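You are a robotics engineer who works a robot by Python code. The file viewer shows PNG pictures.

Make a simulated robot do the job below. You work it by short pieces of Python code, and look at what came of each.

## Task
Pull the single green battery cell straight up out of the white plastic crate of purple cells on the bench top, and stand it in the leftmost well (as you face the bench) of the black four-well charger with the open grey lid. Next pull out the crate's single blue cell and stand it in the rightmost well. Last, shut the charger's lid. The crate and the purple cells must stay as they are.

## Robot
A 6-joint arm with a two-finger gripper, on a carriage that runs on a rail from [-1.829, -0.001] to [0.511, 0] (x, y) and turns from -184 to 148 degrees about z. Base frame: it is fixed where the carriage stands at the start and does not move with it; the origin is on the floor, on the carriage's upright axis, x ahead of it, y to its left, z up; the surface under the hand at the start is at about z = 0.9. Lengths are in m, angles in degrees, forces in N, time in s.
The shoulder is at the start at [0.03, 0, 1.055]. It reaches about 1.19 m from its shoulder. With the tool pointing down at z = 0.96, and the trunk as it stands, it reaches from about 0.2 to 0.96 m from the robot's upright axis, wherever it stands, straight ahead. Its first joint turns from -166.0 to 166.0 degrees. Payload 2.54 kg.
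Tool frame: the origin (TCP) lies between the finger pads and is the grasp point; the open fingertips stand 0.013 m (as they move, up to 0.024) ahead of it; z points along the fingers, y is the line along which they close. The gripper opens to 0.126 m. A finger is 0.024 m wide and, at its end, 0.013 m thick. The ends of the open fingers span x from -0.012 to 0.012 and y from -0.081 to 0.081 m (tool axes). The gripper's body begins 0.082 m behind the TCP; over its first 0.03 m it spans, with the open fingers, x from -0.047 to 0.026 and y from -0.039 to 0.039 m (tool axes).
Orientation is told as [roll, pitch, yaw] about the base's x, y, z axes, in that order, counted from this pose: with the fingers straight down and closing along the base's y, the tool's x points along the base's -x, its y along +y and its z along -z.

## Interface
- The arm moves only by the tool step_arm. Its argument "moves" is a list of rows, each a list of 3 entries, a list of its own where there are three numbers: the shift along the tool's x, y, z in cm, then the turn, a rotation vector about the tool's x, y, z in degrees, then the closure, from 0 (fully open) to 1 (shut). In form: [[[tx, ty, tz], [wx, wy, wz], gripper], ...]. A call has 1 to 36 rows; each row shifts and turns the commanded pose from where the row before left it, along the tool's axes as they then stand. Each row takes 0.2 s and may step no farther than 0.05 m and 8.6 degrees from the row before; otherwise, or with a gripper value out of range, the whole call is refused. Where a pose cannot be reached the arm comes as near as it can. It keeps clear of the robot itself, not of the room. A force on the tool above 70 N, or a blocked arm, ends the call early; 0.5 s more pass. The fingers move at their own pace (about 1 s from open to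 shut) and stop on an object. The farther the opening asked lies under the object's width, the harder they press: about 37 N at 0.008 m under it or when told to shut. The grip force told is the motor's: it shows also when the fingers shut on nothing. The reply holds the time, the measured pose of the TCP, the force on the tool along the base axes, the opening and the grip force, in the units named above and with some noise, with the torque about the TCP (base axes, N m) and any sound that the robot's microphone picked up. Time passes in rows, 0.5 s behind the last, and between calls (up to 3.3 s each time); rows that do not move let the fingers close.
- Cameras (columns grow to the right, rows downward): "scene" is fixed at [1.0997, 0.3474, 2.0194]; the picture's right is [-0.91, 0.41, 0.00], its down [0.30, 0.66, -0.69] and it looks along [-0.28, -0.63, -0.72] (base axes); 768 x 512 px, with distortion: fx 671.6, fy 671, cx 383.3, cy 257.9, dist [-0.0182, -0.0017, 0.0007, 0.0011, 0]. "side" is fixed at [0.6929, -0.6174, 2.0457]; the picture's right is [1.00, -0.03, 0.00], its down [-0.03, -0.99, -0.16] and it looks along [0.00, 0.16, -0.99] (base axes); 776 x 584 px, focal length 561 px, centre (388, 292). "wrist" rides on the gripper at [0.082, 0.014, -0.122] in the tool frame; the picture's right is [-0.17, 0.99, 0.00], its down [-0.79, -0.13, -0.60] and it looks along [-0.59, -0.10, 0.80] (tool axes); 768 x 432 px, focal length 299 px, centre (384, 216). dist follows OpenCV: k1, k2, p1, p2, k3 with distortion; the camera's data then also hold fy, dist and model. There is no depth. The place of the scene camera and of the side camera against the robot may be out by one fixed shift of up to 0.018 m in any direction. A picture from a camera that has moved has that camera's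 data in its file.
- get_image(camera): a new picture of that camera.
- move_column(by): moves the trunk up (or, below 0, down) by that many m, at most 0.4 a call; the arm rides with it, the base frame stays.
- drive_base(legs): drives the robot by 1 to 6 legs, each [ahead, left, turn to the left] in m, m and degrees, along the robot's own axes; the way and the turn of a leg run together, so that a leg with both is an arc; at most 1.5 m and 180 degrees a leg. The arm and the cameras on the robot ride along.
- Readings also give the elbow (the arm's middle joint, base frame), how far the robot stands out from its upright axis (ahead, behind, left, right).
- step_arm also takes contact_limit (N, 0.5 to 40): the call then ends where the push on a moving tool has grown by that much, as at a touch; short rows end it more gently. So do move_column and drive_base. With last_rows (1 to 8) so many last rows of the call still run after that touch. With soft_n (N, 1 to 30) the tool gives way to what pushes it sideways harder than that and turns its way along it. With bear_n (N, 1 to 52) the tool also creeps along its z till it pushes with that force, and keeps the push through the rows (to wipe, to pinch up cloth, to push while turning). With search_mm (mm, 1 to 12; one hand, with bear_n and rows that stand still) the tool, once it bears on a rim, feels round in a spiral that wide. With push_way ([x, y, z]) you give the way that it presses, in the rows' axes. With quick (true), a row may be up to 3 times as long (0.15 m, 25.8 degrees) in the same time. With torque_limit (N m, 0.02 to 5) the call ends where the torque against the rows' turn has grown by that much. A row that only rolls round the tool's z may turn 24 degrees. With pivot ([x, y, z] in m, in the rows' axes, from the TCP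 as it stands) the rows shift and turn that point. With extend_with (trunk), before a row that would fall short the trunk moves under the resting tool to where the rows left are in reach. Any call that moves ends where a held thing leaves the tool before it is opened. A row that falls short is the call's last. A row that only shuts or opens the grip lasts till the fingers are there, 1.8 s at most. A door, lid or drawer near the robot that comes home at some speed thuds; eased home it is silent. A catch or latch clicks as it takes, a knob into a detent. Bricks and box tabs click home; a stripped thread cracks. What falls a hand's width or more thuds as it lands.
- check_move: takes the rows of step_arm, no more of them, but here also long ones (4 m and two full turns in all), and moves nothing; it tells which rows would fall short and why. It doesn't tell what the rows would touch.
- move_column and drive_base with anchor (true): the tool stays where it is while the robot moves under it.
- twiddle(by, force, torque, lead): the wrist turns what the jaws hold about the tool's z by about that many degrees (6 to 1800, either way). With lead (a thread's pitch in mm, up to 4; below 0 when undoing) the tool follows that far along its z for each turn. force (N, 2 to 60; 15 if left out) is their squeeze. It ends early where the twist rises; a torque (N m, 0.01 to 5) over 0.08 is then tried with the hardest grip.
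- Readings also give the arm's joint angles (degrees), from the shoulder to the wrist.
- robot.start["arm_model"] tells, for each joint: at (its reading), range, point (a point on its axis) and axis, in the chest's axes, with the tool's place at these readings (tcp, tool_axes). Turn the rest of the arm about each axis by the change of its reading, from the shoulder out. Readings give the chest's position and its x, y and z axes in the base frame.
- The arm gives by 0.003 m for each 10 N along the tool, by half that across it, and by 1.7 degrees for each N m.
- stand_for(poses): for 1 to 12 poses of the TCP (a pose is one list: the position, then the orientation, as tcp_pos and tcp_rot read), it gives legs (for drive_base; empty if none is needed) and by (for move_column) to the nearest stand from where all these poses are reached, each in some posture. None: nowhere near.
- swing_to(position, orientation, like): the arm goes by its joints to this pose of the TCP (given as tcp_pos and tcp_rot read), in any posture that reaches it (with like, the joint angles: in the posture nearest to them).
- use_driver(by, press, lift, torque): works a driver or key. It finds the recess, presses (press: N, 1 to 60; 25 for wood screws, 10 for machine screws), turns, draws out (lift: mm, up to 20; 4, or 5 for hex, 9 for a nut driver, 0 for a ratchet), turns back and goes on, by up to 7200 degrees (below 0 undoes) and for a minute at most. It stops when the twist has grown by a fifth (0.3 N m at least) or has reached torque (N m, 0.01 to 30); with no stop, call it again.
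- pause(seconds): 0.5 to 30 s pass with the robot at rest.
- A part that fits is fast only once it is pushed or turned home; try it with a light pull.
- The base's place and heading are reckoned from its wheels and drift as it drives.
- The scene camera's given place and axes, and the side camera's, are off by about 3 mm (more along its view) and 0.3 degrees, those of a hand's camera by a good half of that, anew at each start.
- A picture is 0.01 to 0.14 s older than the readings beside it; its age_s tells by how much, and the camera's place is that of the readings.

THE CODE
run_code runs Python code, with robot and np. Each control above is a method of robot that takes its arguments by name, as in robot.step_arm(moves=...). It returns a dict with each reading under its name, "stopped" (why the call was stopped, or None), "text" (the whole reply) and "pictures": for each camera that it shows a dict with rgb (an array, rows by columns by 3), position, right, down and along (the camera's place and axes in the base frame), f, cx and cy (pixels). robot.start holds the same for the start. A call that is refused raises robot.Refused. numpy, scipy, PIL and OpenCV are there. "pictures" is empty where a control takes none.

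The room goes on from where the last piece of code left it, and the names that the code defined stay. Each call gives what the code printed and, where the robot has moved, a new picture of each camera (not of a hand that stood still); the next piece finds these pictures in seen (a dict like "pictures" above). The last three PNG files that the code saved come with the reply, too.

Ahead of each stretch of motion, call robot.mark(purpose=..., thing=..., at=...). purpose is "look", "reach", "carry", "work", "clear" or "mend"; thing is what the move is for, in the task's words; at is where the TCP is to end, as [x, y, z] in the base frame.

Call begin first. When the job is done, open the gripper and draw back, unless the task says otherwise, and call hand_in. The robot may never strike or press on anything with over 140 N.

Request:
begin()

```text
The code runs in /workdir/runs/start0.
time: 0.0
tcp_pos: [0.1876, -0.4283, 1.1575]
tcp_rot: [0.0, 0.0, 0.0]
ft_force: [-0.5, 0.4, 0.5]
ft_torque: [-0.02, 0.02, 0.0]
gripper_width: 0.1248
finger_force: 0.0
joint angles: [69.7, -5.5, 0.0, 104.9, 0.0, 90.0, -69.7]
elbow: [0.015, 0.0407, 1.5011]
trunk travel left (down, up): [-0.275, 0.215]
robot x, y, heading: [-0.0002, -0.0031, -0.3]
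stands out: [0.741, 2.059, 0.304, 0.509]
chest position: [0.0009, 0.0008, 1.0548]
chest axes: [[1.0, 0.0, 0.0], [0.0, 1.0, 0.0], [0.0, 0.0, 1.0]]
at 0 s; pictures: scene, wrist, side
```

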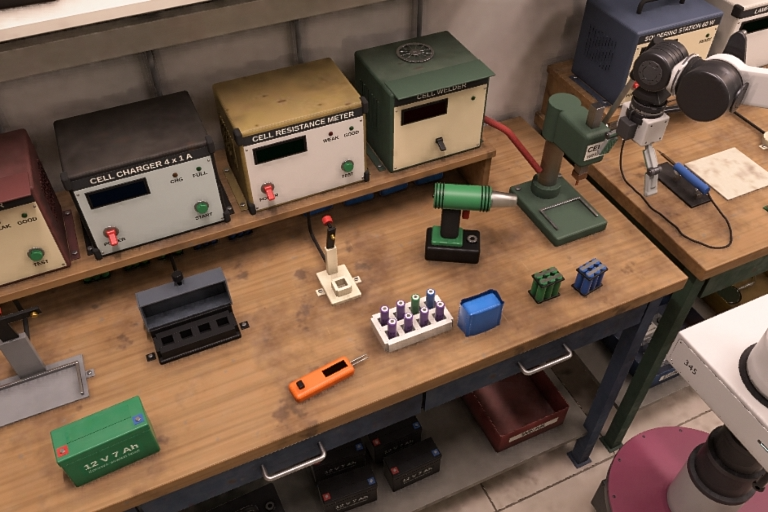

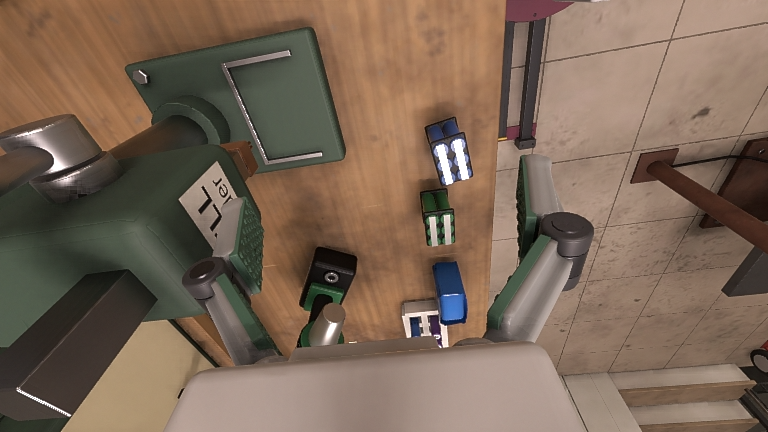

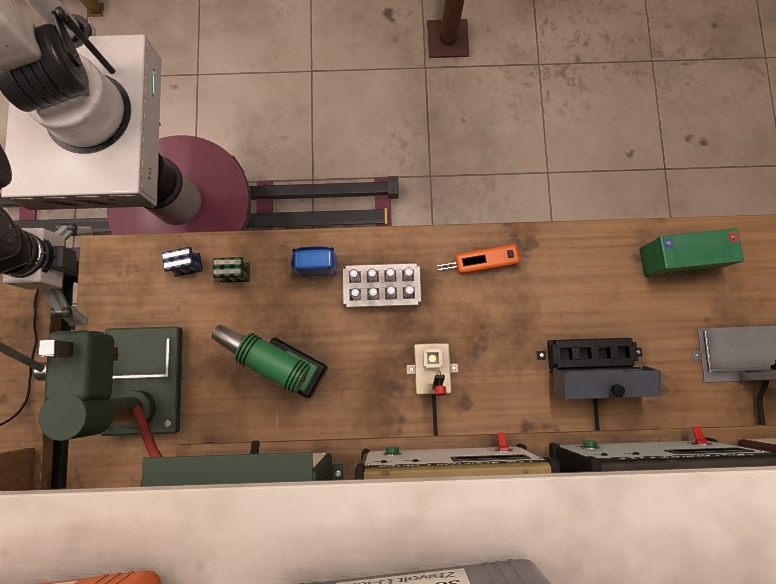

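```python
import json
from PIL import Image
s=robot.start
for k,v in s.items():
    if k not in('pictures','text'): print(k,v)
for c,p in s['pictures'].items():
    print(c,{k:v for k,v in p.items() if k!='rgb'})
def crop(p,box,sc,name):
    im=Image.fromarray(p['rgb']).crop(box); im=im.resize((im.width*sc,im.height*sc),Image.BICUBIC); im.save(name)
P0=s['pictures']
crop(P0['scene'],(350,270,510,370),6,'a.png')
crop(P0['scene'],(120,250,270,380),6,'b.png')
crop(P0['side'],(520,310,680,420),6,'c.png')
```

```text
stopped None
time 0.0
tcp_pos [0.1876, -0.4283, 1.1575]
tcp_rot [0.0, 0.0, 0.0]
ft_force [-0.5, 0.4, 0.5]
ft_torque [-0.02, 0.02, 0.0]
gripper_width 0.1248
finger_force 0.0
joint angles [69.7, -5.5, 0.0, 104.9, 0.0, 90.0, -69.7]
elbow [0.015, 0.0407, 1.5011]
trunk travel left (down, up) [-0.275, 0.215]
robot x, y, heading [-0.0002, -0.0031, -0.3]
stands out [0.741, 2.059, 0.304, 0.509]
chest position [0.0009, 0.0008, 1.0548]
chest axes [[1.0, 0.0, 0.0], [0.0, 1.0, 0.0], [0.0, 0.0, 1.0]]
arm_model {'at': [69.74, -5.48, 0.0, 104.89, -0.01, 89.99, -69.74], 'range': [[-164.0, 164.0], [-52.0, 84.0], [0.0, 0.0], [28.0, 167.0], [-164.0, 164.0], [-115.0, 115.0], [-172.0, 172.0]], 'point': [[0.03, 0.0, -0.178], [0.03, 0.0, 0.0], [0.0256, 0.012, 0.1335], [0.0152, 0.0401, 0.4452], [0.1533, -0.3342, 0.3391], [0.188, -0.428, 0.3391], [0.1879, -0.428, 0.2741]], 'axis': [[0.0, 0.0, -1.0], [0.0, 0.0, 0.0], [0.0, 0.0, 0.0], [0.0, 0.0, 0.0], [0.3462, -0.9382, 0.0], [0.9381, 0.3462, -0.0001], [-0.0001, -0.0001, -1.0]], 'slides': [False, False, False, False, False, False, False], 'tcp': [0.1879, -0.428, 0.1034], 'tool_axes': [[-1.0, 0.0001, 0.0001], [0.0, 1.0, -0.0001], [-0.0001, -0.0001, -1.0]]}
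scene {'position': array([1.0997, 0.3474, 2.0194]), 'right': array([-0.9117,  0.411 ,  0.    ]), 'down': array([ 0.2965,  0.6577, -0.6925]), 'along': array([-0.2846, -0.6313, -0.7214]), 'f': 671.6, 'cx': 383.3, 'cy': 257.9, 'fy': 671.0, 'dist': array([-0.0182, -0.0017,  0.0007,  0.0011,  0.    ]), 'model': 'radial', 'age_s': 0.099}
wrist {'position': array([ 0.1077, -0.4158,  1.278 ]), 'right': array([ 1.652e-01,  9.863e-01, -7.000e-04]), 'down': array([ 0.7912, -0.1322,  0.5969]), 'along': array([ 0.5887, -0.0992, -0.8022]), 'f': 299.1, 'cx': 384.0, 'cy': 216.0, 'age_s': 0.045}
side {'position': array([ 0.6929, -0.6174,  2.0457]), 'right': array([ 0.9996, -0.0293,  0.    ]), 'down': array([-0.0289, -0.9866, -0.1606]), 'along': array([ 0.0047,  0.1605, -0.987 ]), 'f': 560.9, 'cx': 388.0, 'cy': 292.0, 'age_s': 0.054}
at 0 s; pictures: a.png, b.png, c.png
```

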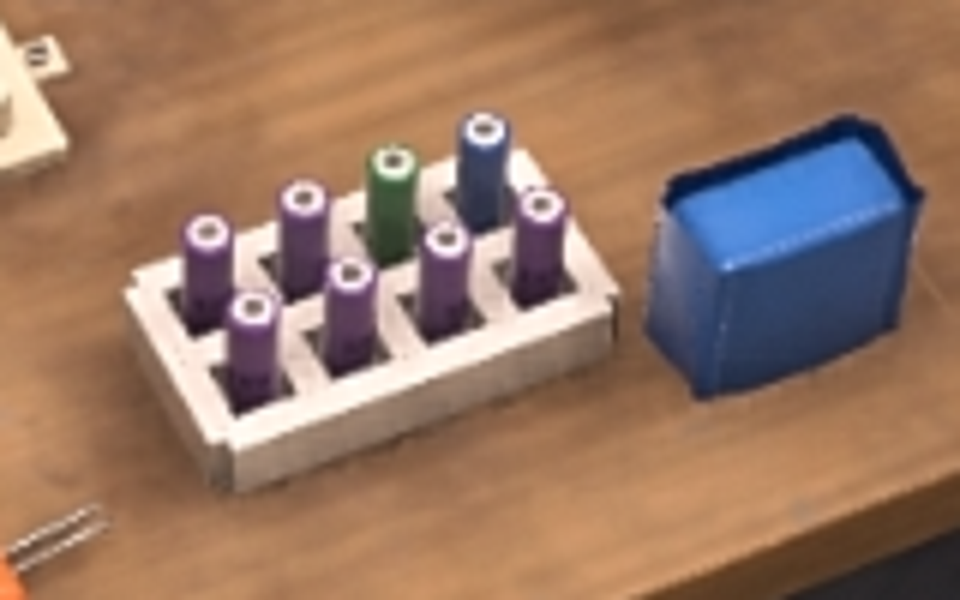

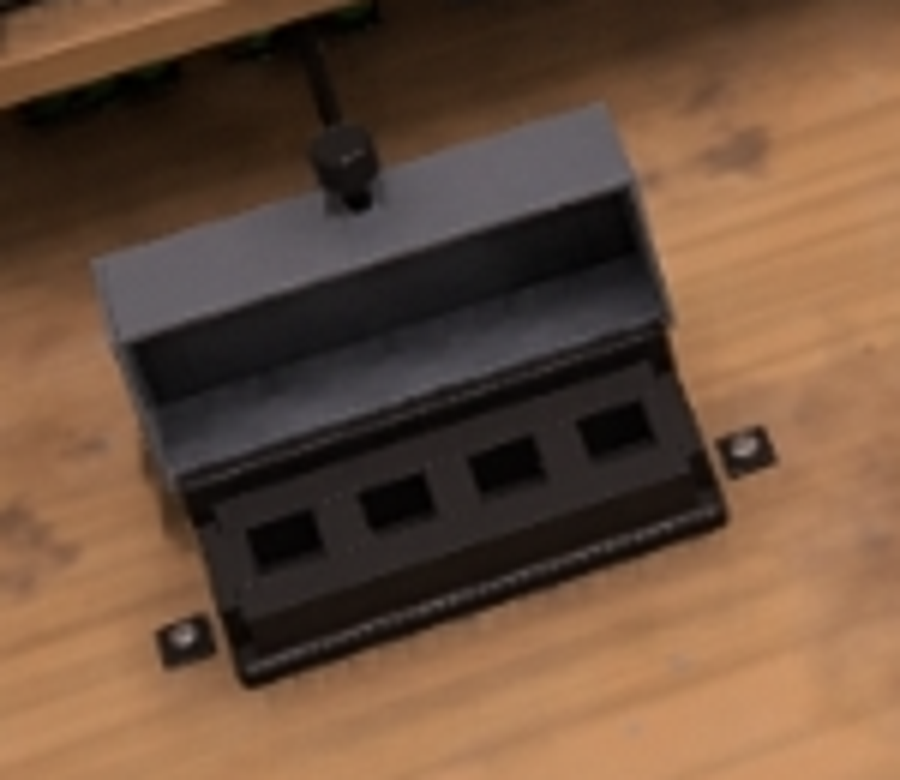

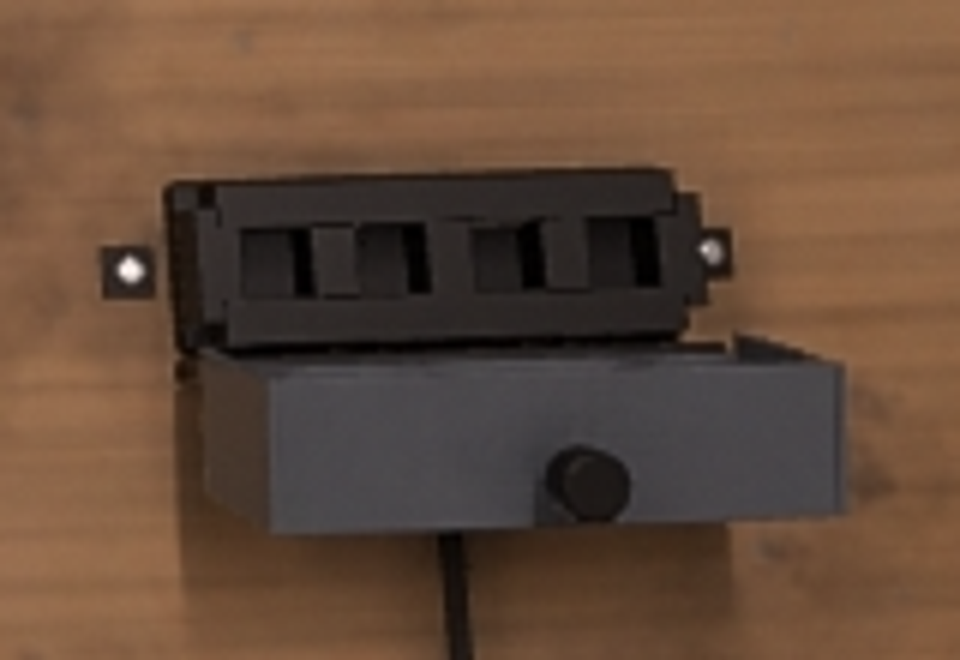

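```python
import cv2
from scipy.spatial.transform import Rotation as Rot
def ray(p,u,v):
    f=p['f'];fy=p.get('fy',f)
    if 'dist' in p:
        K=np.array([[f,0,p['cx']],[0,fy,p['cy']],[0,0,1]])
        x,y=cv2.undistortPoints(np.array([[[u,v]]],float),K,np.array(p['dist'],float)).ravel()
    else: x,y=(u-p['cx'])/f,(v-p['cy'])/fy
    d=np.array(p['along'])+x*np.array(p['right'])+y*np.array(p['down'])
    return np.array(p['position']),d/np.linalg.norm(d)
def proj(p,X):
    X=np.atleast_2d(X)-np.array(p['position'])
    c=np.stack([X@p['right'],X@p['down'],X@p['along']],1)
    K=np.array([[p['f'],0,p['cx']],[0,p.get('fy',p['f']),p['cy']],[0,0,1]])
    return cv2.projectPoints(c,np.zeros(3),np.zeros(3),K,np.array(p.get('dist',np.zeros(5)),float))[0].reshape(-1,2)
def onz(p,u,v,z):
    o,d=ray(p,u,v); return o+d*(z-o[2])/d[2]
def tri(obs):
    A=np.zeros((3,3));b=np.zeros(3);R=[]
    for p,u,v in obs:
        o,d=ray(p,u,v);M=np.eye(3)-np.outer(d,d);A+=M;b+=M@o;R.append((o,M))
    X=np.linalg.solve(A,b)
    return X,[round(float(np.linalg.norm(M@(X-o))),4) for o,M in R]
def crop(p,box,sc,name,gam=1.0,marks=None):
    a=p['rgb'].astype(float)/255
    a=(a**gam*255).astype(np.uint8)
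    im=Image.fromarray(a).crop(box); im=im.resize((im.width*sc,im.height*sc),Image.BICUBIC)
    if marks is not None:
        from PIL import ImageDraw
        d=ImageDraw.Draw(im)
        for u,v in marks:
            x=(u+0.5-box[0])*sc;y=(v+0.5-box[1])*sc
            d.line([x-6,y,x+6,y],fill=(255,0,0));d.line([x,y-6,x,y+6],fill=(255,0,0))
    im.save(name)
def un(box,sc,x,y): return (box[0]+x/sc-0.5, box[1]+y/sc-0.5)
np.set_printoptions(precision=4,suppress=True)
crop(P0['side'],(330,250,440,320),9,'a.png')
crop(P0['scene'],(120,250,270,380),7,'b.png',0.55)
crop(P0['side'],(530,325,670,410),8,'c.png',0.55)
```

```text
at 0 s; pictures: a.png, b.png, c.png
```

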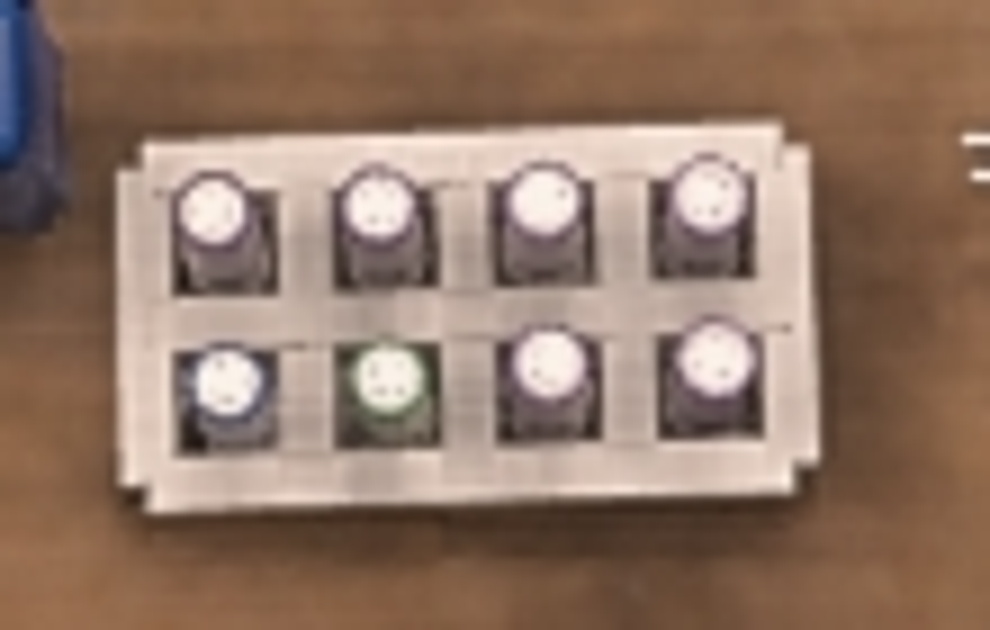

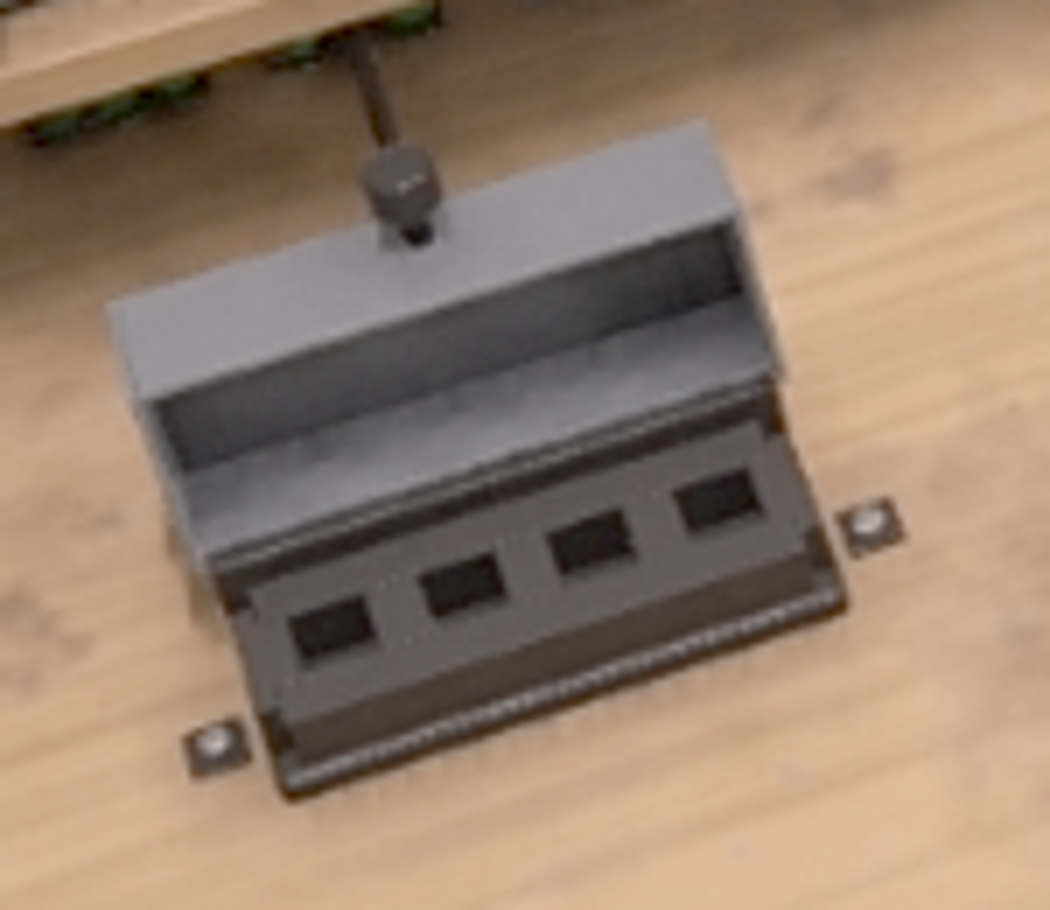

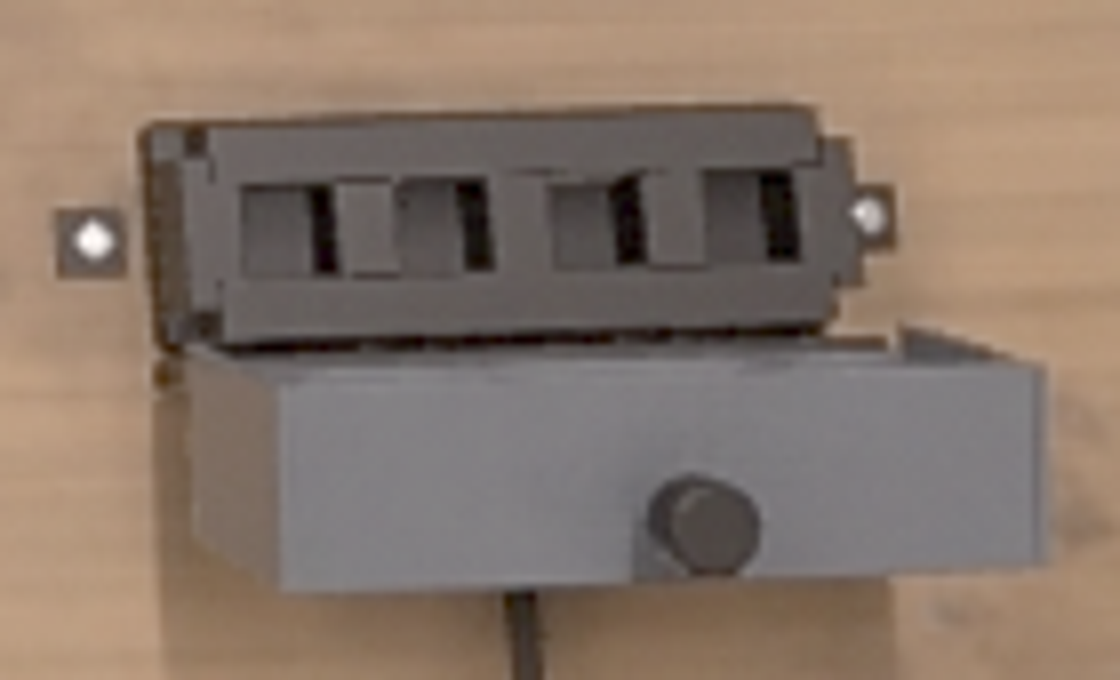

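```python
sc,sd,wr=P0['scene'],P0['side'],P0['wrist']
bA=(350,270,510,370); bS=(330,250,440,320)
cells={'blue':((484,129),(227,381)),'green':((393,161),(388,378)),'p_b3':((304,197),(550,362)),'p_b4':((208,232),(716,357)),
'p_f1':((541,204),(212,210)),'p_f2':((446,239),(379,205)),'p_f3':((351,274),(544,200)),'p_f4':((254,307),(708,195))}
F={}
for k,(a,b) in cells.items():
    F[k],e=tri([(sc,*un(bA,6,*a)),(sd,*un(bS,9,*b))]);print(k,F[k],e)
for k,(a,b) in {'crate_fr':((612,292),(143,143)),'crate_fl':((232,445),(780,122)),'crate_bl':((135,272),(795,493))}.items():
    print(k,*tri([(sc,*un(bA,6,*a)),(sd,*un(bS,9,*b))]))
bB=(120,250,270,380); bC=(530,325,670,410)
ch={'w_left':((332,630),(752,217)),'w2':((461,585),(598,222)),'w3':((590,542),(444,226)),'w_right':((718,500),(290,230)),
'screwL':((215,742),(868,214)),'screwR':((868,519),(93,240)),
'lid_frontL':((135,403),(1045,366)),'lid_frontR':((738,213),(277,380)),'lid_backL':((106,305),(1048,565)),'lid_backR':((706,118),(281,592)),
'knob':((402,172),(714,528)),'lid_lowR':((785,378),(190,345)),'lid_lowL':((205,570),(902,325)),
'top_FL':((290,725),(818,110)),'top_FR':((803,550),(208,128))}
for k,(a,b) in ch.items():
    F[k],e=tri([(sc,*un(bB,7,*a)),(sd,*un(bC,8,*b))]);print(k,F[k],e)
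crop(wr,(380,100,500,360),4,'a.png')
```

```text
blue [ 0.6356 -0.4416  0.973 ] [0.0022, 0.0022]
green [ 0.6702 -0.4419  0.9724] [0.0022, 0.0022]
p_b3 [ 0.7051 -0.4395  0.9729] [0.0021, 0.0021]
p_b4 [ 0.7409 -0.4393  0.9723] [0.002, 0.002]
p_f1 [ 0.6331 -0.404   0.9727] [0.0022, 0.0022]
p_f2 [ 0.6692 -0.4038  0.9722] [0.0021, 0.0021]
p_f3 [ 0.7048 -0.4036  0.9719] [0.002, 0.002]
p_f4 [ 0.7404 -0.4037  0.9725] [0.002, 0.002]
crate_fr [ 0.6158 -0.3819  0.9415] [0.0018, 0.0018]
crate_fl [ 0.7588 -0.3801  0.9356] [0.0021, 0.0021]
crate_bl [ 0.7584 -0.4635  0.9325] [0.0013, 0.0013]
w_left [ 1.1601 -0.5702  0.9369] [0.0019, 0.0019]
w2 [ 1.1222 -0.5705  0.9374] [0.0023, 0.0023]
w3 [ 1.0843 -0.5704  0.9377] [0.0023, 0.0023]
w_right [ 1.0462 -0.5703  0.9378] [0.0023, 0.0023]
screwL [ 1.2014 -0.5689  0.9077] [0.0015, 0.0015]
screwR [ 1.0056 -0.57    0.9081] [0.0022, 0.0022]
lid_frontL [ 1.1909 -0.6088  1.0119] [0.0006, 0.0006]
lid_frontR [ 1.017  -0.6075  1.0125] [0.0025, 0.0025]
lid_backL [ 1.1913 -0.6541  1.0054] [0.002, 0.002]
lid_backR [ 1.0157 -0.655   1.0058] [0.002, 0.002]
knob [ 1.1034 -0.6425  1.0341] [0.0011, 0.0011]
lid_lowR [ 1.0164 -0.5978  0.9488] [0.0025, 0.0025]
lid_lowL [ 1.1888 -0.5976  0.9479] [0.0014, 0.0014]
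top_FL [ 1.1788 -0.544   0.935 ] [0.0009, 0.0009]
top_FR [ 1.0285 -0.5444  0.9352] [0.002, 0.002]
at 0 s; pictures: a.png
```

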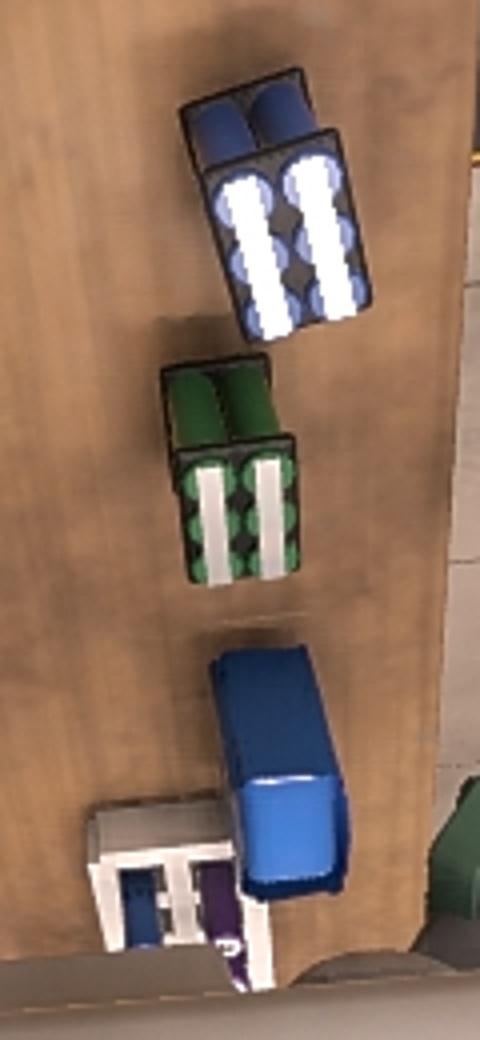

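```python
crop(sc,(500,20,768,260),4,'a.png',0.8)
crop(sd,(0,200,340,460),3,'b.png',0.8)
print(robot.stand_for(poses=[[0.67,-0.442,0.97,0,0,-45],[1.16,-0.57,0.97,0,0,-90],[1.16,-0.57,1.08,0,0,-90],[1.10,-0.645,1.04,0,0,-90]]))
print('gun',tri([(sc,517,201),(sd,214,330)]), tri([(sc,437,196),(sd,305,381)]))
```

```text
{'stopped': None, 'text': 'legs: [[0.5142, 0.0002, 0.0]]\nby: 0.1', 'legs': [[0.5142, 0.0002, 0.0]], 'by': 0.1, 'pictures': {}}
gun (array([ 0.3949, -0.5179,  1.0719]), [0.002, 0.002]) (array([ 0.5464, -0.6078,  1.0676]), [0.0039, 0.0039])
at 0 s; pictures: scene, wrist, side, a.png, b.png
```

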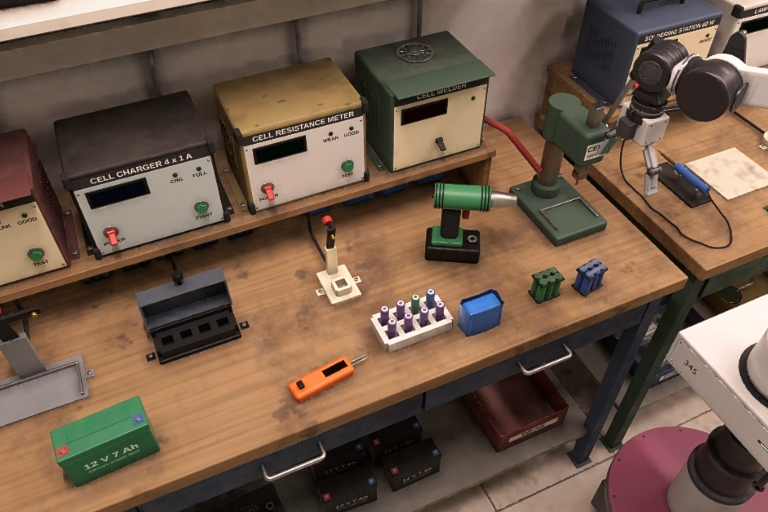

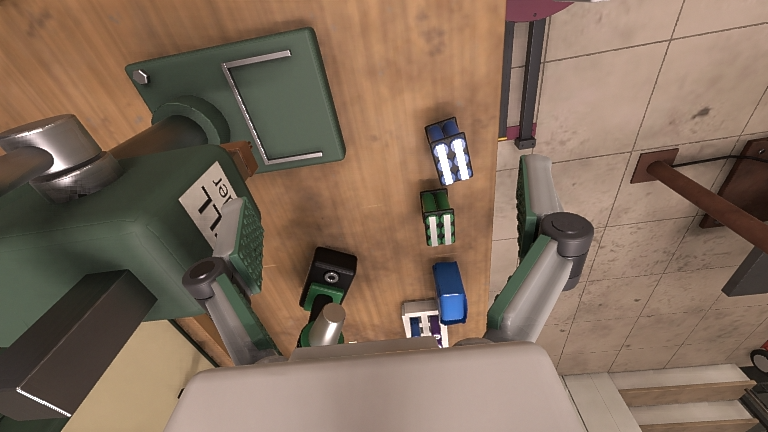

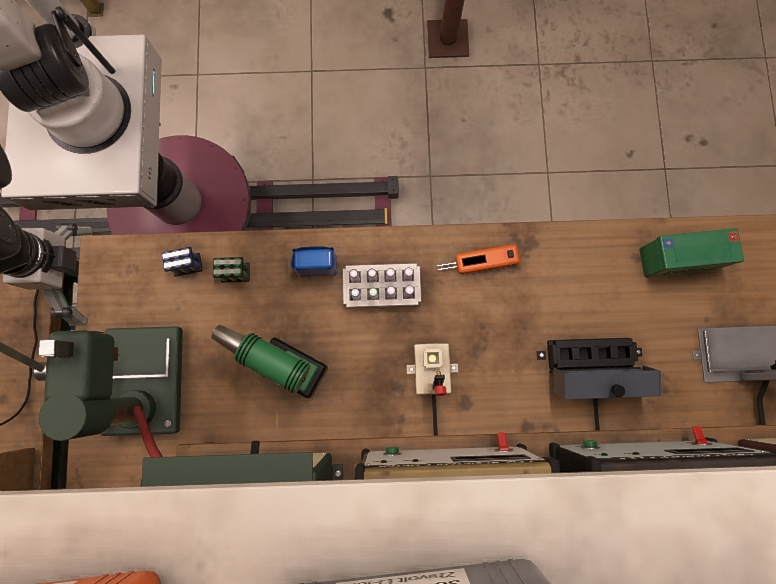

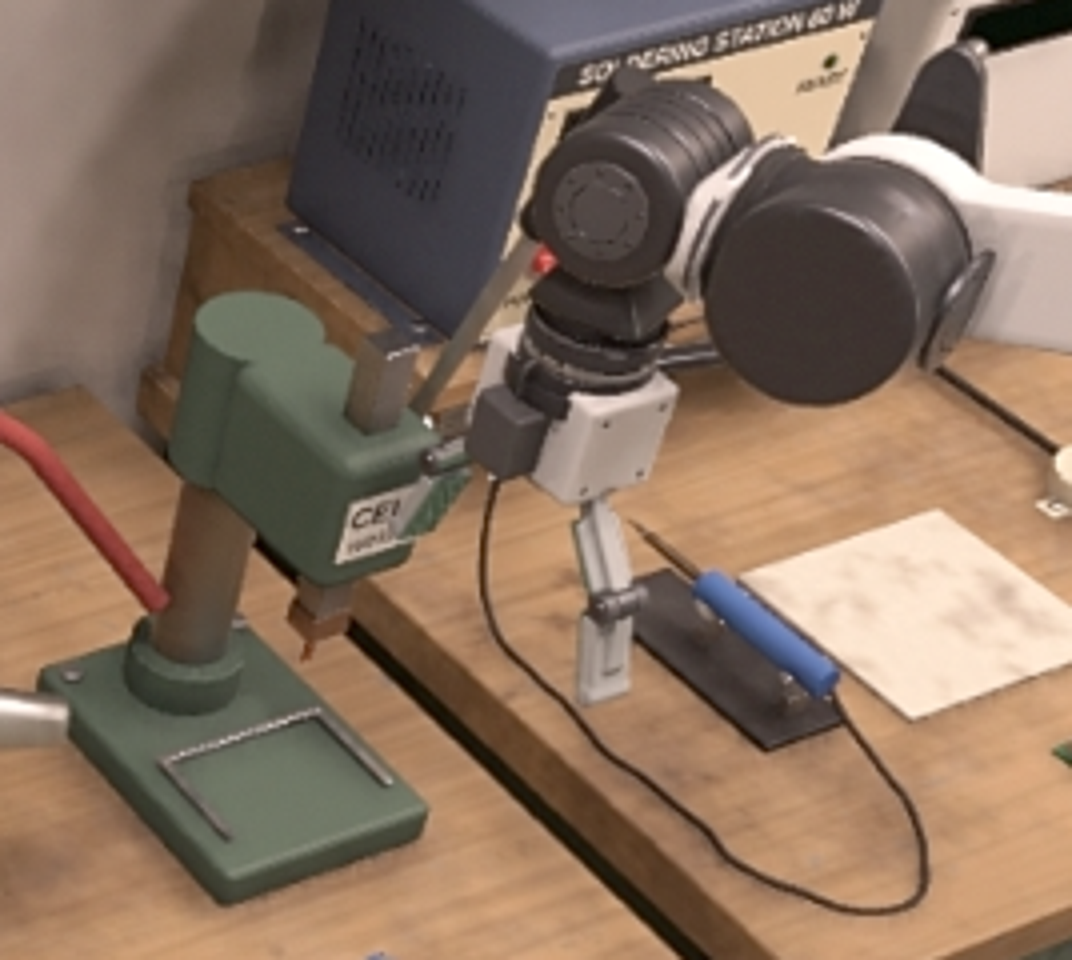

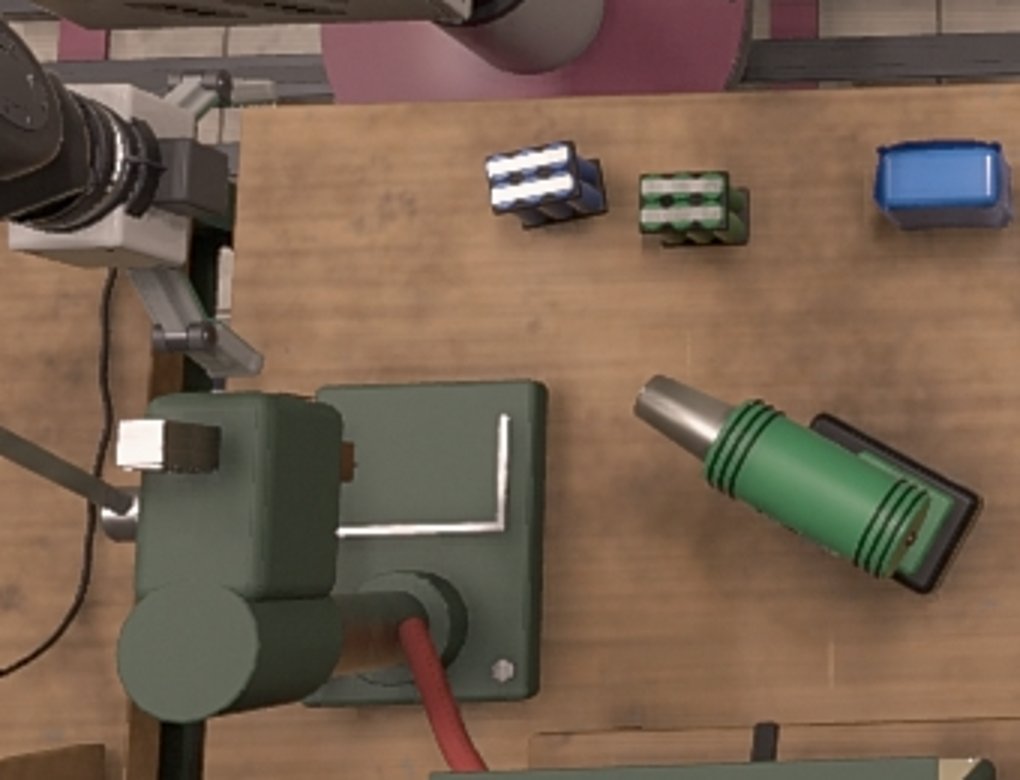

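```python
b1=(500,20,768,260);b2=(0,200,340,460)
print('welder head corner',tri([(sc,*un(b1,4,345,470)),(sd,*un(b2,3,262,396))]))
print('ram top',tri([(sc,*un(b1,4,392,343)),(sd,*un(b2,3,141,444))]))
print('-y fingertip proj', (proj(sc,[0.1876,-0.500,1.1445])-[500,20]+.5)*4,(proj(sd,[0.1876,-0.500,1.1445])-[0,200]+.5)*3)
print('+y fingertip proj', (proj(sc,[0.1876,-0.356,1.1445])-[500,20]+.5)*4,(proj(sd,[0.1876,-0.356,1.1445])-[0,200]+.5)*3)
R0=np.diag([-1.,1,-1])
def Rm(rpy): return Rot.from_euler('xyz',rpy,degrees=True).as_matrix()@R0
def row_between(p0,Ra,p1,Rb,g):
    return [list(map(float,Ra.T@(np.array(p1)-p0)*100)),list(map(float,Rot.from_matrix(Ra.T@Rb).as_rotvec(degrees=True))),float(g)]
p=np.array(s['tcp_pos']);R=Rm([0,0,0]);rows=[]
for q,r in [([0.67,-0.442,0.97],[0,0,-45]),([0.67,-0.442,1.06],[0,0,-45]),([1.16,-0.57,1.06],[0,0,-90]),([1.16,-0.57,0.97],[0,0,-90]),([1.10,-0.645,1.10],[0,0,-90]),([1.10,-0.645,1.03],[0,0,-90])]:
    q=np.array(q)-[0.49,0,0];rows.append(row_between(p,R,q,Rm(r),0));p=q;R=Rm(r)
print(robot.check_move(moves=rows)['text'])
```

```text
welder head corner (array([ 0.2379, -0.5272,  1.1868]), [0.0042, 0.0042])
ram top (array([ 0.2066, -0.553 ,  1.2393]), [0.0014, 0.0014])
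-y fingertip proj [[444.3849 536.9589]] [[220.9508 358.313 ]]
+y fingertip proj [[624.7884 698.7924]] [[236.8063  98.9879]]
every row is in reach
at 0 s; pictures: scene, wrist, side
```

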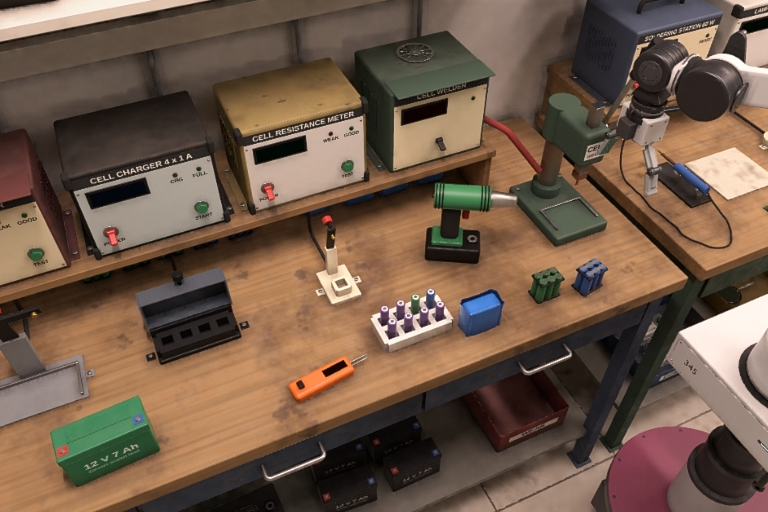

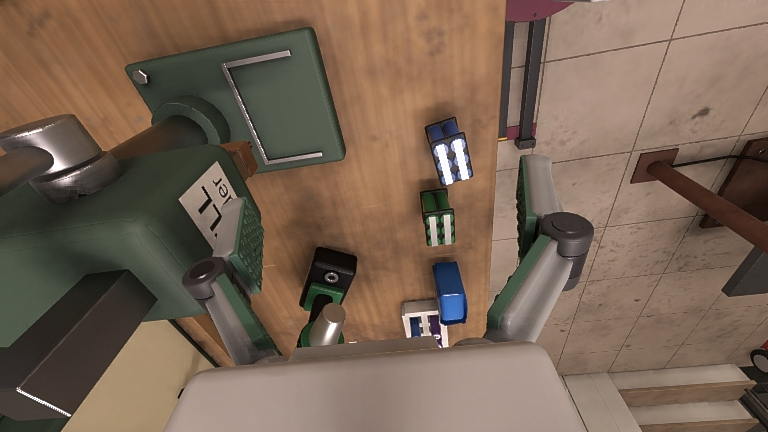

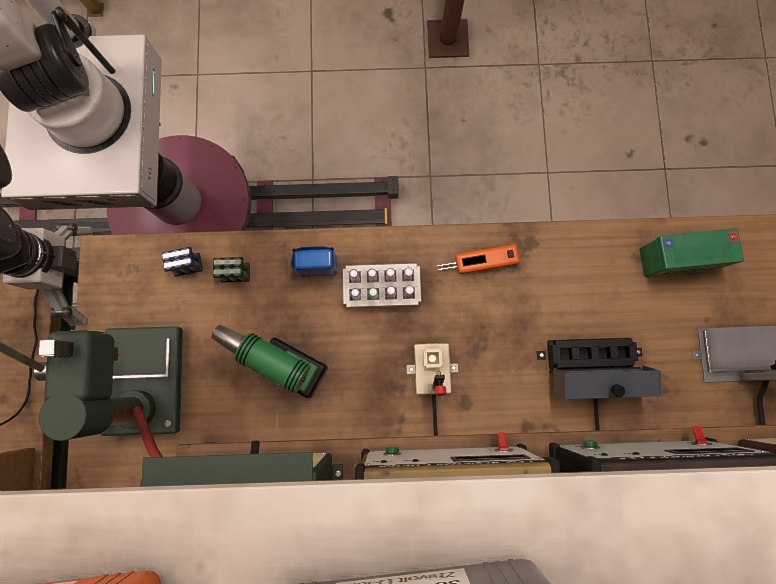

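```python
robot.mark(purpose="reach",thing="green battery cell",at=[0.678,-0.428,1.157])
r=robot.drive_base(legs=[[0.49,0,0]])
print(r['text'])
```

```text
time: 3.4
tcp_pos: [0.6957, -0.4263, 1.1584]
tcp_rot: [0.1, 0.1, 0.3]
ft_force: [-0.4, -0.6, 0.5]
ft_torque: [-0.01, -0.01, -0.03]
gripper_width: 0.1248
finger_force: 0.1
joint angles: [69.7, -5.5, 0.0, 104.9, 0.0, 90.0, -69.7]
elbow: [0.521, 0.0411, 1.5008]
trunk travel left (down, up): [-0.275, 0.215]
robot x, y, heading: [0.506, 0.0008, 0.5]
stands out: [0.238, 2.564, 0.304, 0.509]
chest position: [0.5048, 0.0006, 1.0549]
chest axes: [[1.0, 0.0049, -0.0001], [-0.0049, 1.0, -0.0001], [0.0001, 0.0001, 1.0]]
at 3 s; pictures: scene, wrist, side
```

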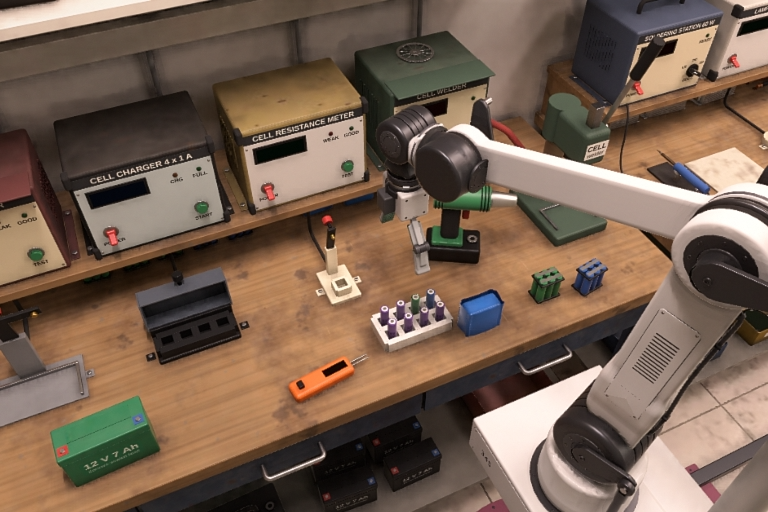

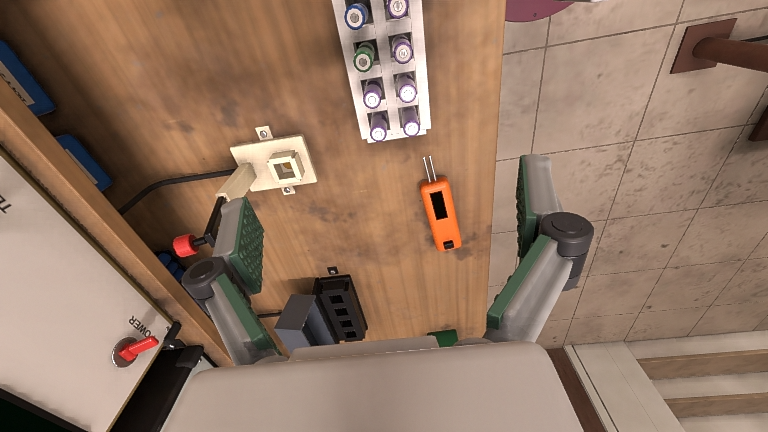

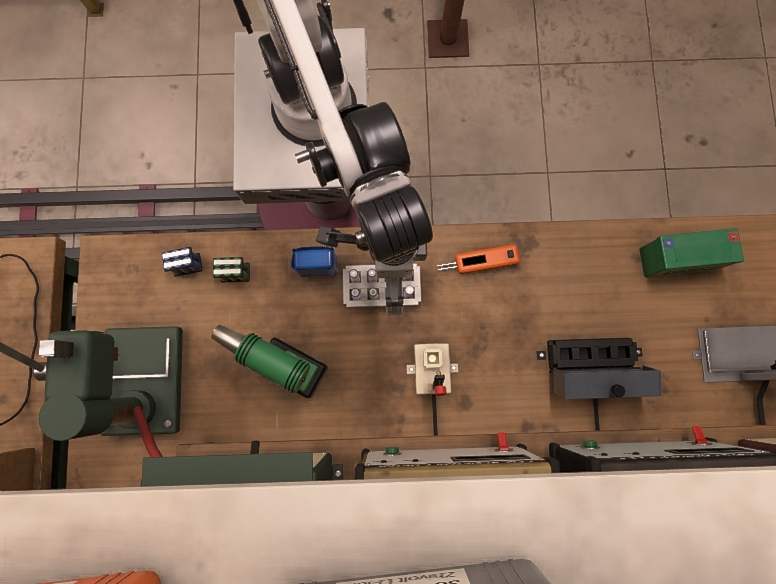

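```python
P1=dict(seen); w1=P1['wrist']
print({k:v for k,v in w1.items() if k!='rgb'})
bw=(325,0,445,150)
crop(w1,bw,7,'a.png')
crop(w1,(260,255,390,355),7,'b.png',0.6)
```

```text
{'position': array([ 0.613 , -0.4146,  1.2806]), 'right': array([ 0.1615,  0.9869, -0.0002]), 'down': array([ 0.792 , -0.1295,  0.5966]), 'along': array([ 0.5888, -0.0965, -0.8026]), 'f': 299.1, 'cx': 384.0, 'cy': 216.0, 'age_s': 0.051}
at 3 s; pictures: a.png, b.png
```

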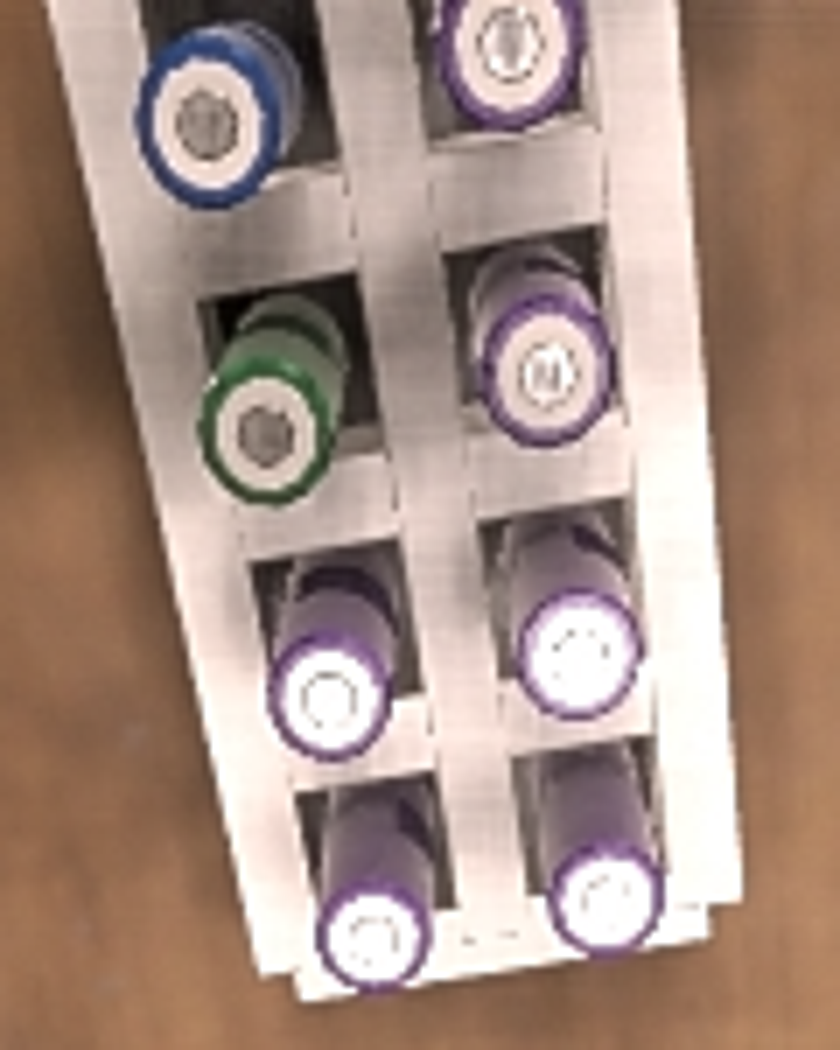

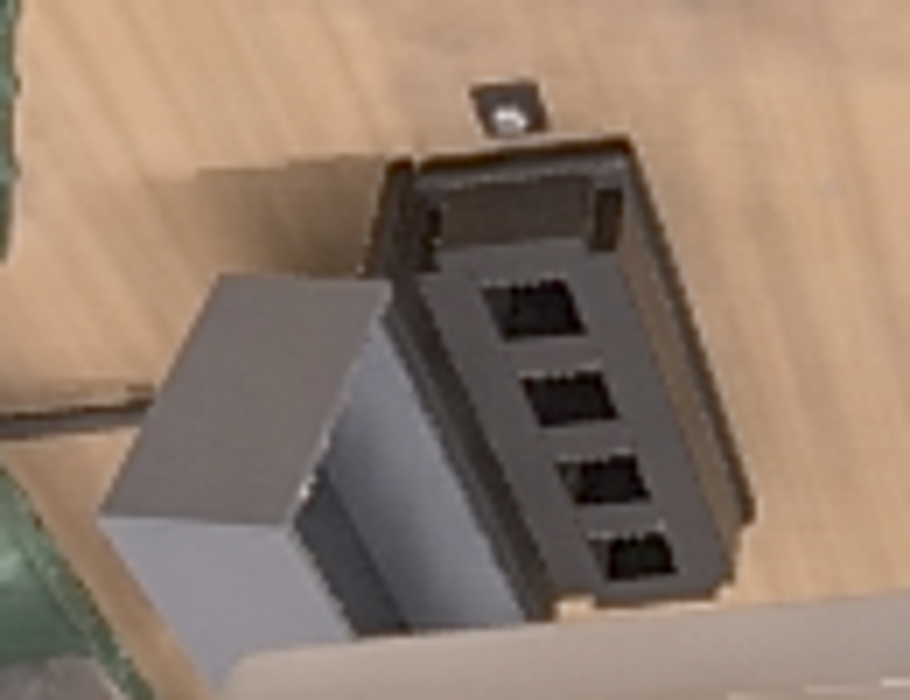

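```python
from scipy.optimize import least_squares
o1={'blue':(208,122),'green':(266,432),'p_b3':(329,698),'p_b4':(373,936),'p_f1':(510,45),'p_f2':(547,372),'p_f3':(579,653),'p_f4':(607,900)}
o1={k:un(bw,7,*v) for k,v in o1.items()}
bw2=(260,255,390,355)
o1b={k:un(bw2,7,*v) for k,v in {'w_right':(533,310),'w3':(569,398),'w2':(603,480),'w_left':(634,554),'screwR':(508,115),'lid_frontR':(288,524),'lid_backR':(101,514),'lid_lowR':(392,283)}.items()}
for O in (o1,{**o1,**o1b}):
    f=lambda d:np.concatenate([proj(w1,F[k]+d)[0]-O[k] for k in O])
    res=least_squares(f,np.zeros(3));print(res.x,np.round(res.fun,1))
for k in o1: print(k,onz(w1,*o1[k],0.968))
g=robot.get_image(camera='wrist');print(g.keys());print(g['text'])
for i in range(5):
    g=robot.get_image(camera='wrist');print(g['pictures']['wrist']['position'],g['pictures']['wrist']['along'])
```

```text
[-0.0105 -0.001  -0.0014] [ 0.   0.5 -0.3  0.2  0.2  0.2  0.3  0.1 -0.2 -0.6 -0.   0.1  0.1 -0.1
 -0.  -0.4]
[-0.0107 -0.0012 -0.001 ] [-0.3  0.4 -0.5  0.2 -0.   0.2  0.1  0.2 -0.5 -0.8 -0.2 -0.  -0.1 -0.1
 -0.2 -0.4  0.4  0.3  0.4  0.4  0.3  0.2  0.4  0.3  0.5  0.5  1.3 -0.4
 -0.  -0.4 -0.1  0.1]
blue [ 0.6249 -0.4429  0.968 ]
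green [ 0.6601 -0.4428  0.968 ]
p_b3 [ 0.6954 -0.4409  0.968 ]
p_b4 [ 0.7313 -0.4408  0.968 ]
p_f1 [ 0.6232 -0.4047  0.968 ]
p_f2 [ 0.6591 -0.4047  0.968 ]
p_f3 [ 0.695  -0.4046  0.968 ]
p_f4 [ 0.7315 -0.4046  0.968 ]
dict_keys(['stopped', 'text', 'taken', 'pictures'])
taken
[ 0.613  -0.4146  1.2806] [ 0.5888 -0.0965 -0.8026]
[ 0.613  -0.4146  1.2806] [ 0.5888 -0.0965 -0.8026]
[ 0.613  -0.4146  1.2806] [ 0.5888 -0.0965 -0.8026]
[ 0.613  -0.4146  1.2806] [ 0.5888 -0.0965 -0.8026]
[ 0.613  -0.4146  1.2806] [ 0.5888 -0.0965 -0.8026]
at 3 s; pictures: none, as the robot has not moved
```

```python
from scipy.spatial.transform import Slerp
cur={'p':np.array(r['tcp_pos']),'R':Rm(r['tcp_rot']),'g':0.0}
def rows_from(poses):
    p,R=cur['p'],cur['R'];rows=[]
    for q,Q,g in poses:
        rows.append(row_between(p,R,q,Q,g));p,R=np.array(q),Q
    return rows
def line(q,rpy,n,g=None,p0=None,Ra=None,g0=None,ease=True):
    p0=cur['p'] if p0 is None else np.array(p0);Ra=cur['R'] if Ra is None else Ra;g0=cur['g'] if g0 is None else g0
    g=g0 if g is None else g
    Q=Ra if rpy is None else Rm(rpy)
    sl=Slerp([0,1],Rot.from_matrix([Ra,Q]));out=[]
    for i in range(1,n+1):
        t=i/n;u=(0.5-0.5*np.cos(np.pi*t)) if ease else t
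        u=min(max(u,0),1)
        out.append((p0+(np.array(q)-p0)*u,sl(u).as_matrix(),g0+(g-g0)*min(1,t*1.3)))
    return out
log=[]
def run(poses,**kw):
    rows=rows_from(poses)
    r=robot.step_arm(moves=rows,**kw)
    if r['stopped'] is None: cur['p'],cur['R'],cur['g']=np.array(poses[-1][0]),poses[-1][1],poses[-1][2]
    else: cur['p'],cur['R']=np.array(r['tcp_pos']),Rm(r['tcp_rot'])
    log.append(r)
    print('cmd',cur['p'],'| stopped:',r['stopped']);print('\n'.join(l for l in r['text'].split('\n') if not l.startswith(('elbow','stands','chest','trunk'))))
    return r
robot.mark(purpose="reach",thing="green battery cell",at=[0.660,-0.4428,1.02])
r=run(line([0.660,-0.4428,1.02],[0,0,-40.5],9,g=0.70))
```

```text
cmd [ 0.66   -0.4428  1.02  ] | stopped: None
time: 5.8
tcp_pos: [0.6576, -0.4444, 1.019]
tcp_rot: [0.2, -0.3, -40.6]
ft_force: [-0.1, -0.5, 0.2]
ft_torque: [0.02, -0.01, 0.0]
gripper_width: 0.0365
finger_force: 0.3
joint angles: [75.0, 3.7, 0.0, 126.5, 0.3, 89.8, -34.1]
joints allow a turn about the tool's z of: [200.0, -130.0]
robot x, y, heading: [0.5062, 0.0008, 0.5]
at 6 s; pictures: scene, wrist, side
```

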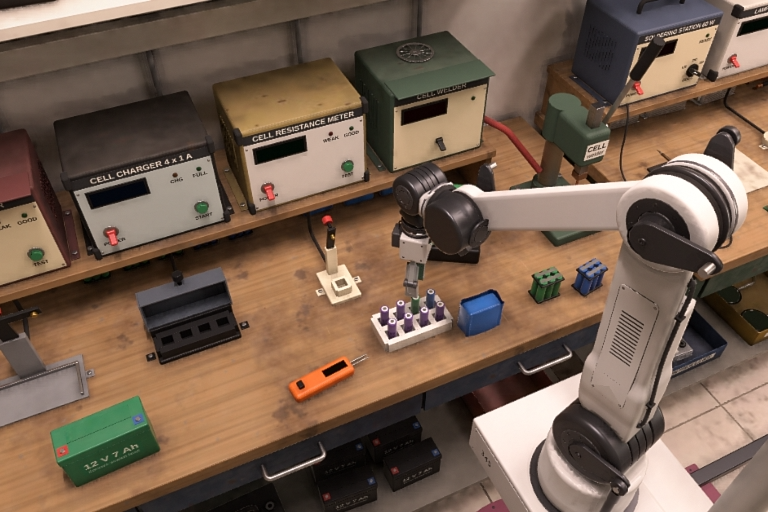

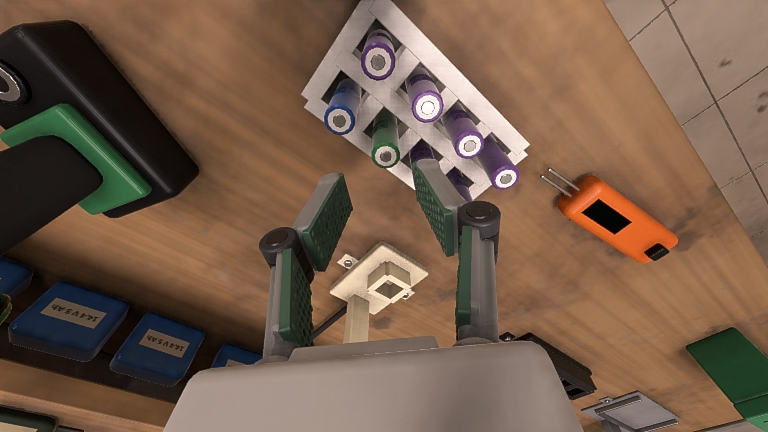

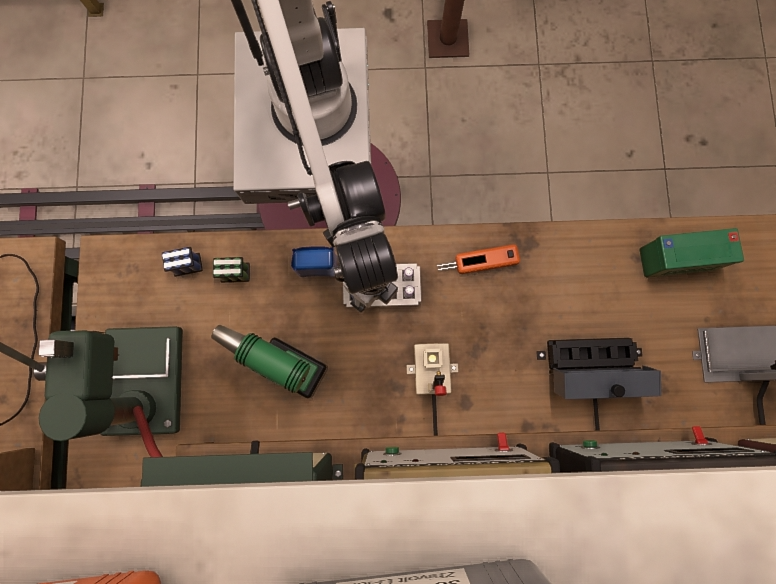

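```python
P2=dict(seen); w2=P2['wrist']
print({k:v for k,v in w2.items() if k!='rgb'})
b3=(290,30,530,290)
crop(w2,b3,4,'a.png',0.8)
b4=(305,130,465,240)
crop(w2,b4,7,'b.png',0.7)
crop(P2['scene'],(380,250,460,340),10,'c.png',0.8)
```

```text
{'position': array([ 0.6041, -0.3818,  1.1408]), 'right': array([0.7686, 0.6398, 0.0035]), 'down': array([ 0.5101, -0.6161,  0.6002]), 'along': array([ 0.3861, -0.4595, -0.7998]), 'f': 299.1, 'cx': 384.0, 'cy': 216.0, 'age_s': 0.049}
at 6 s; pictures: a.png, b.png, c.png
```

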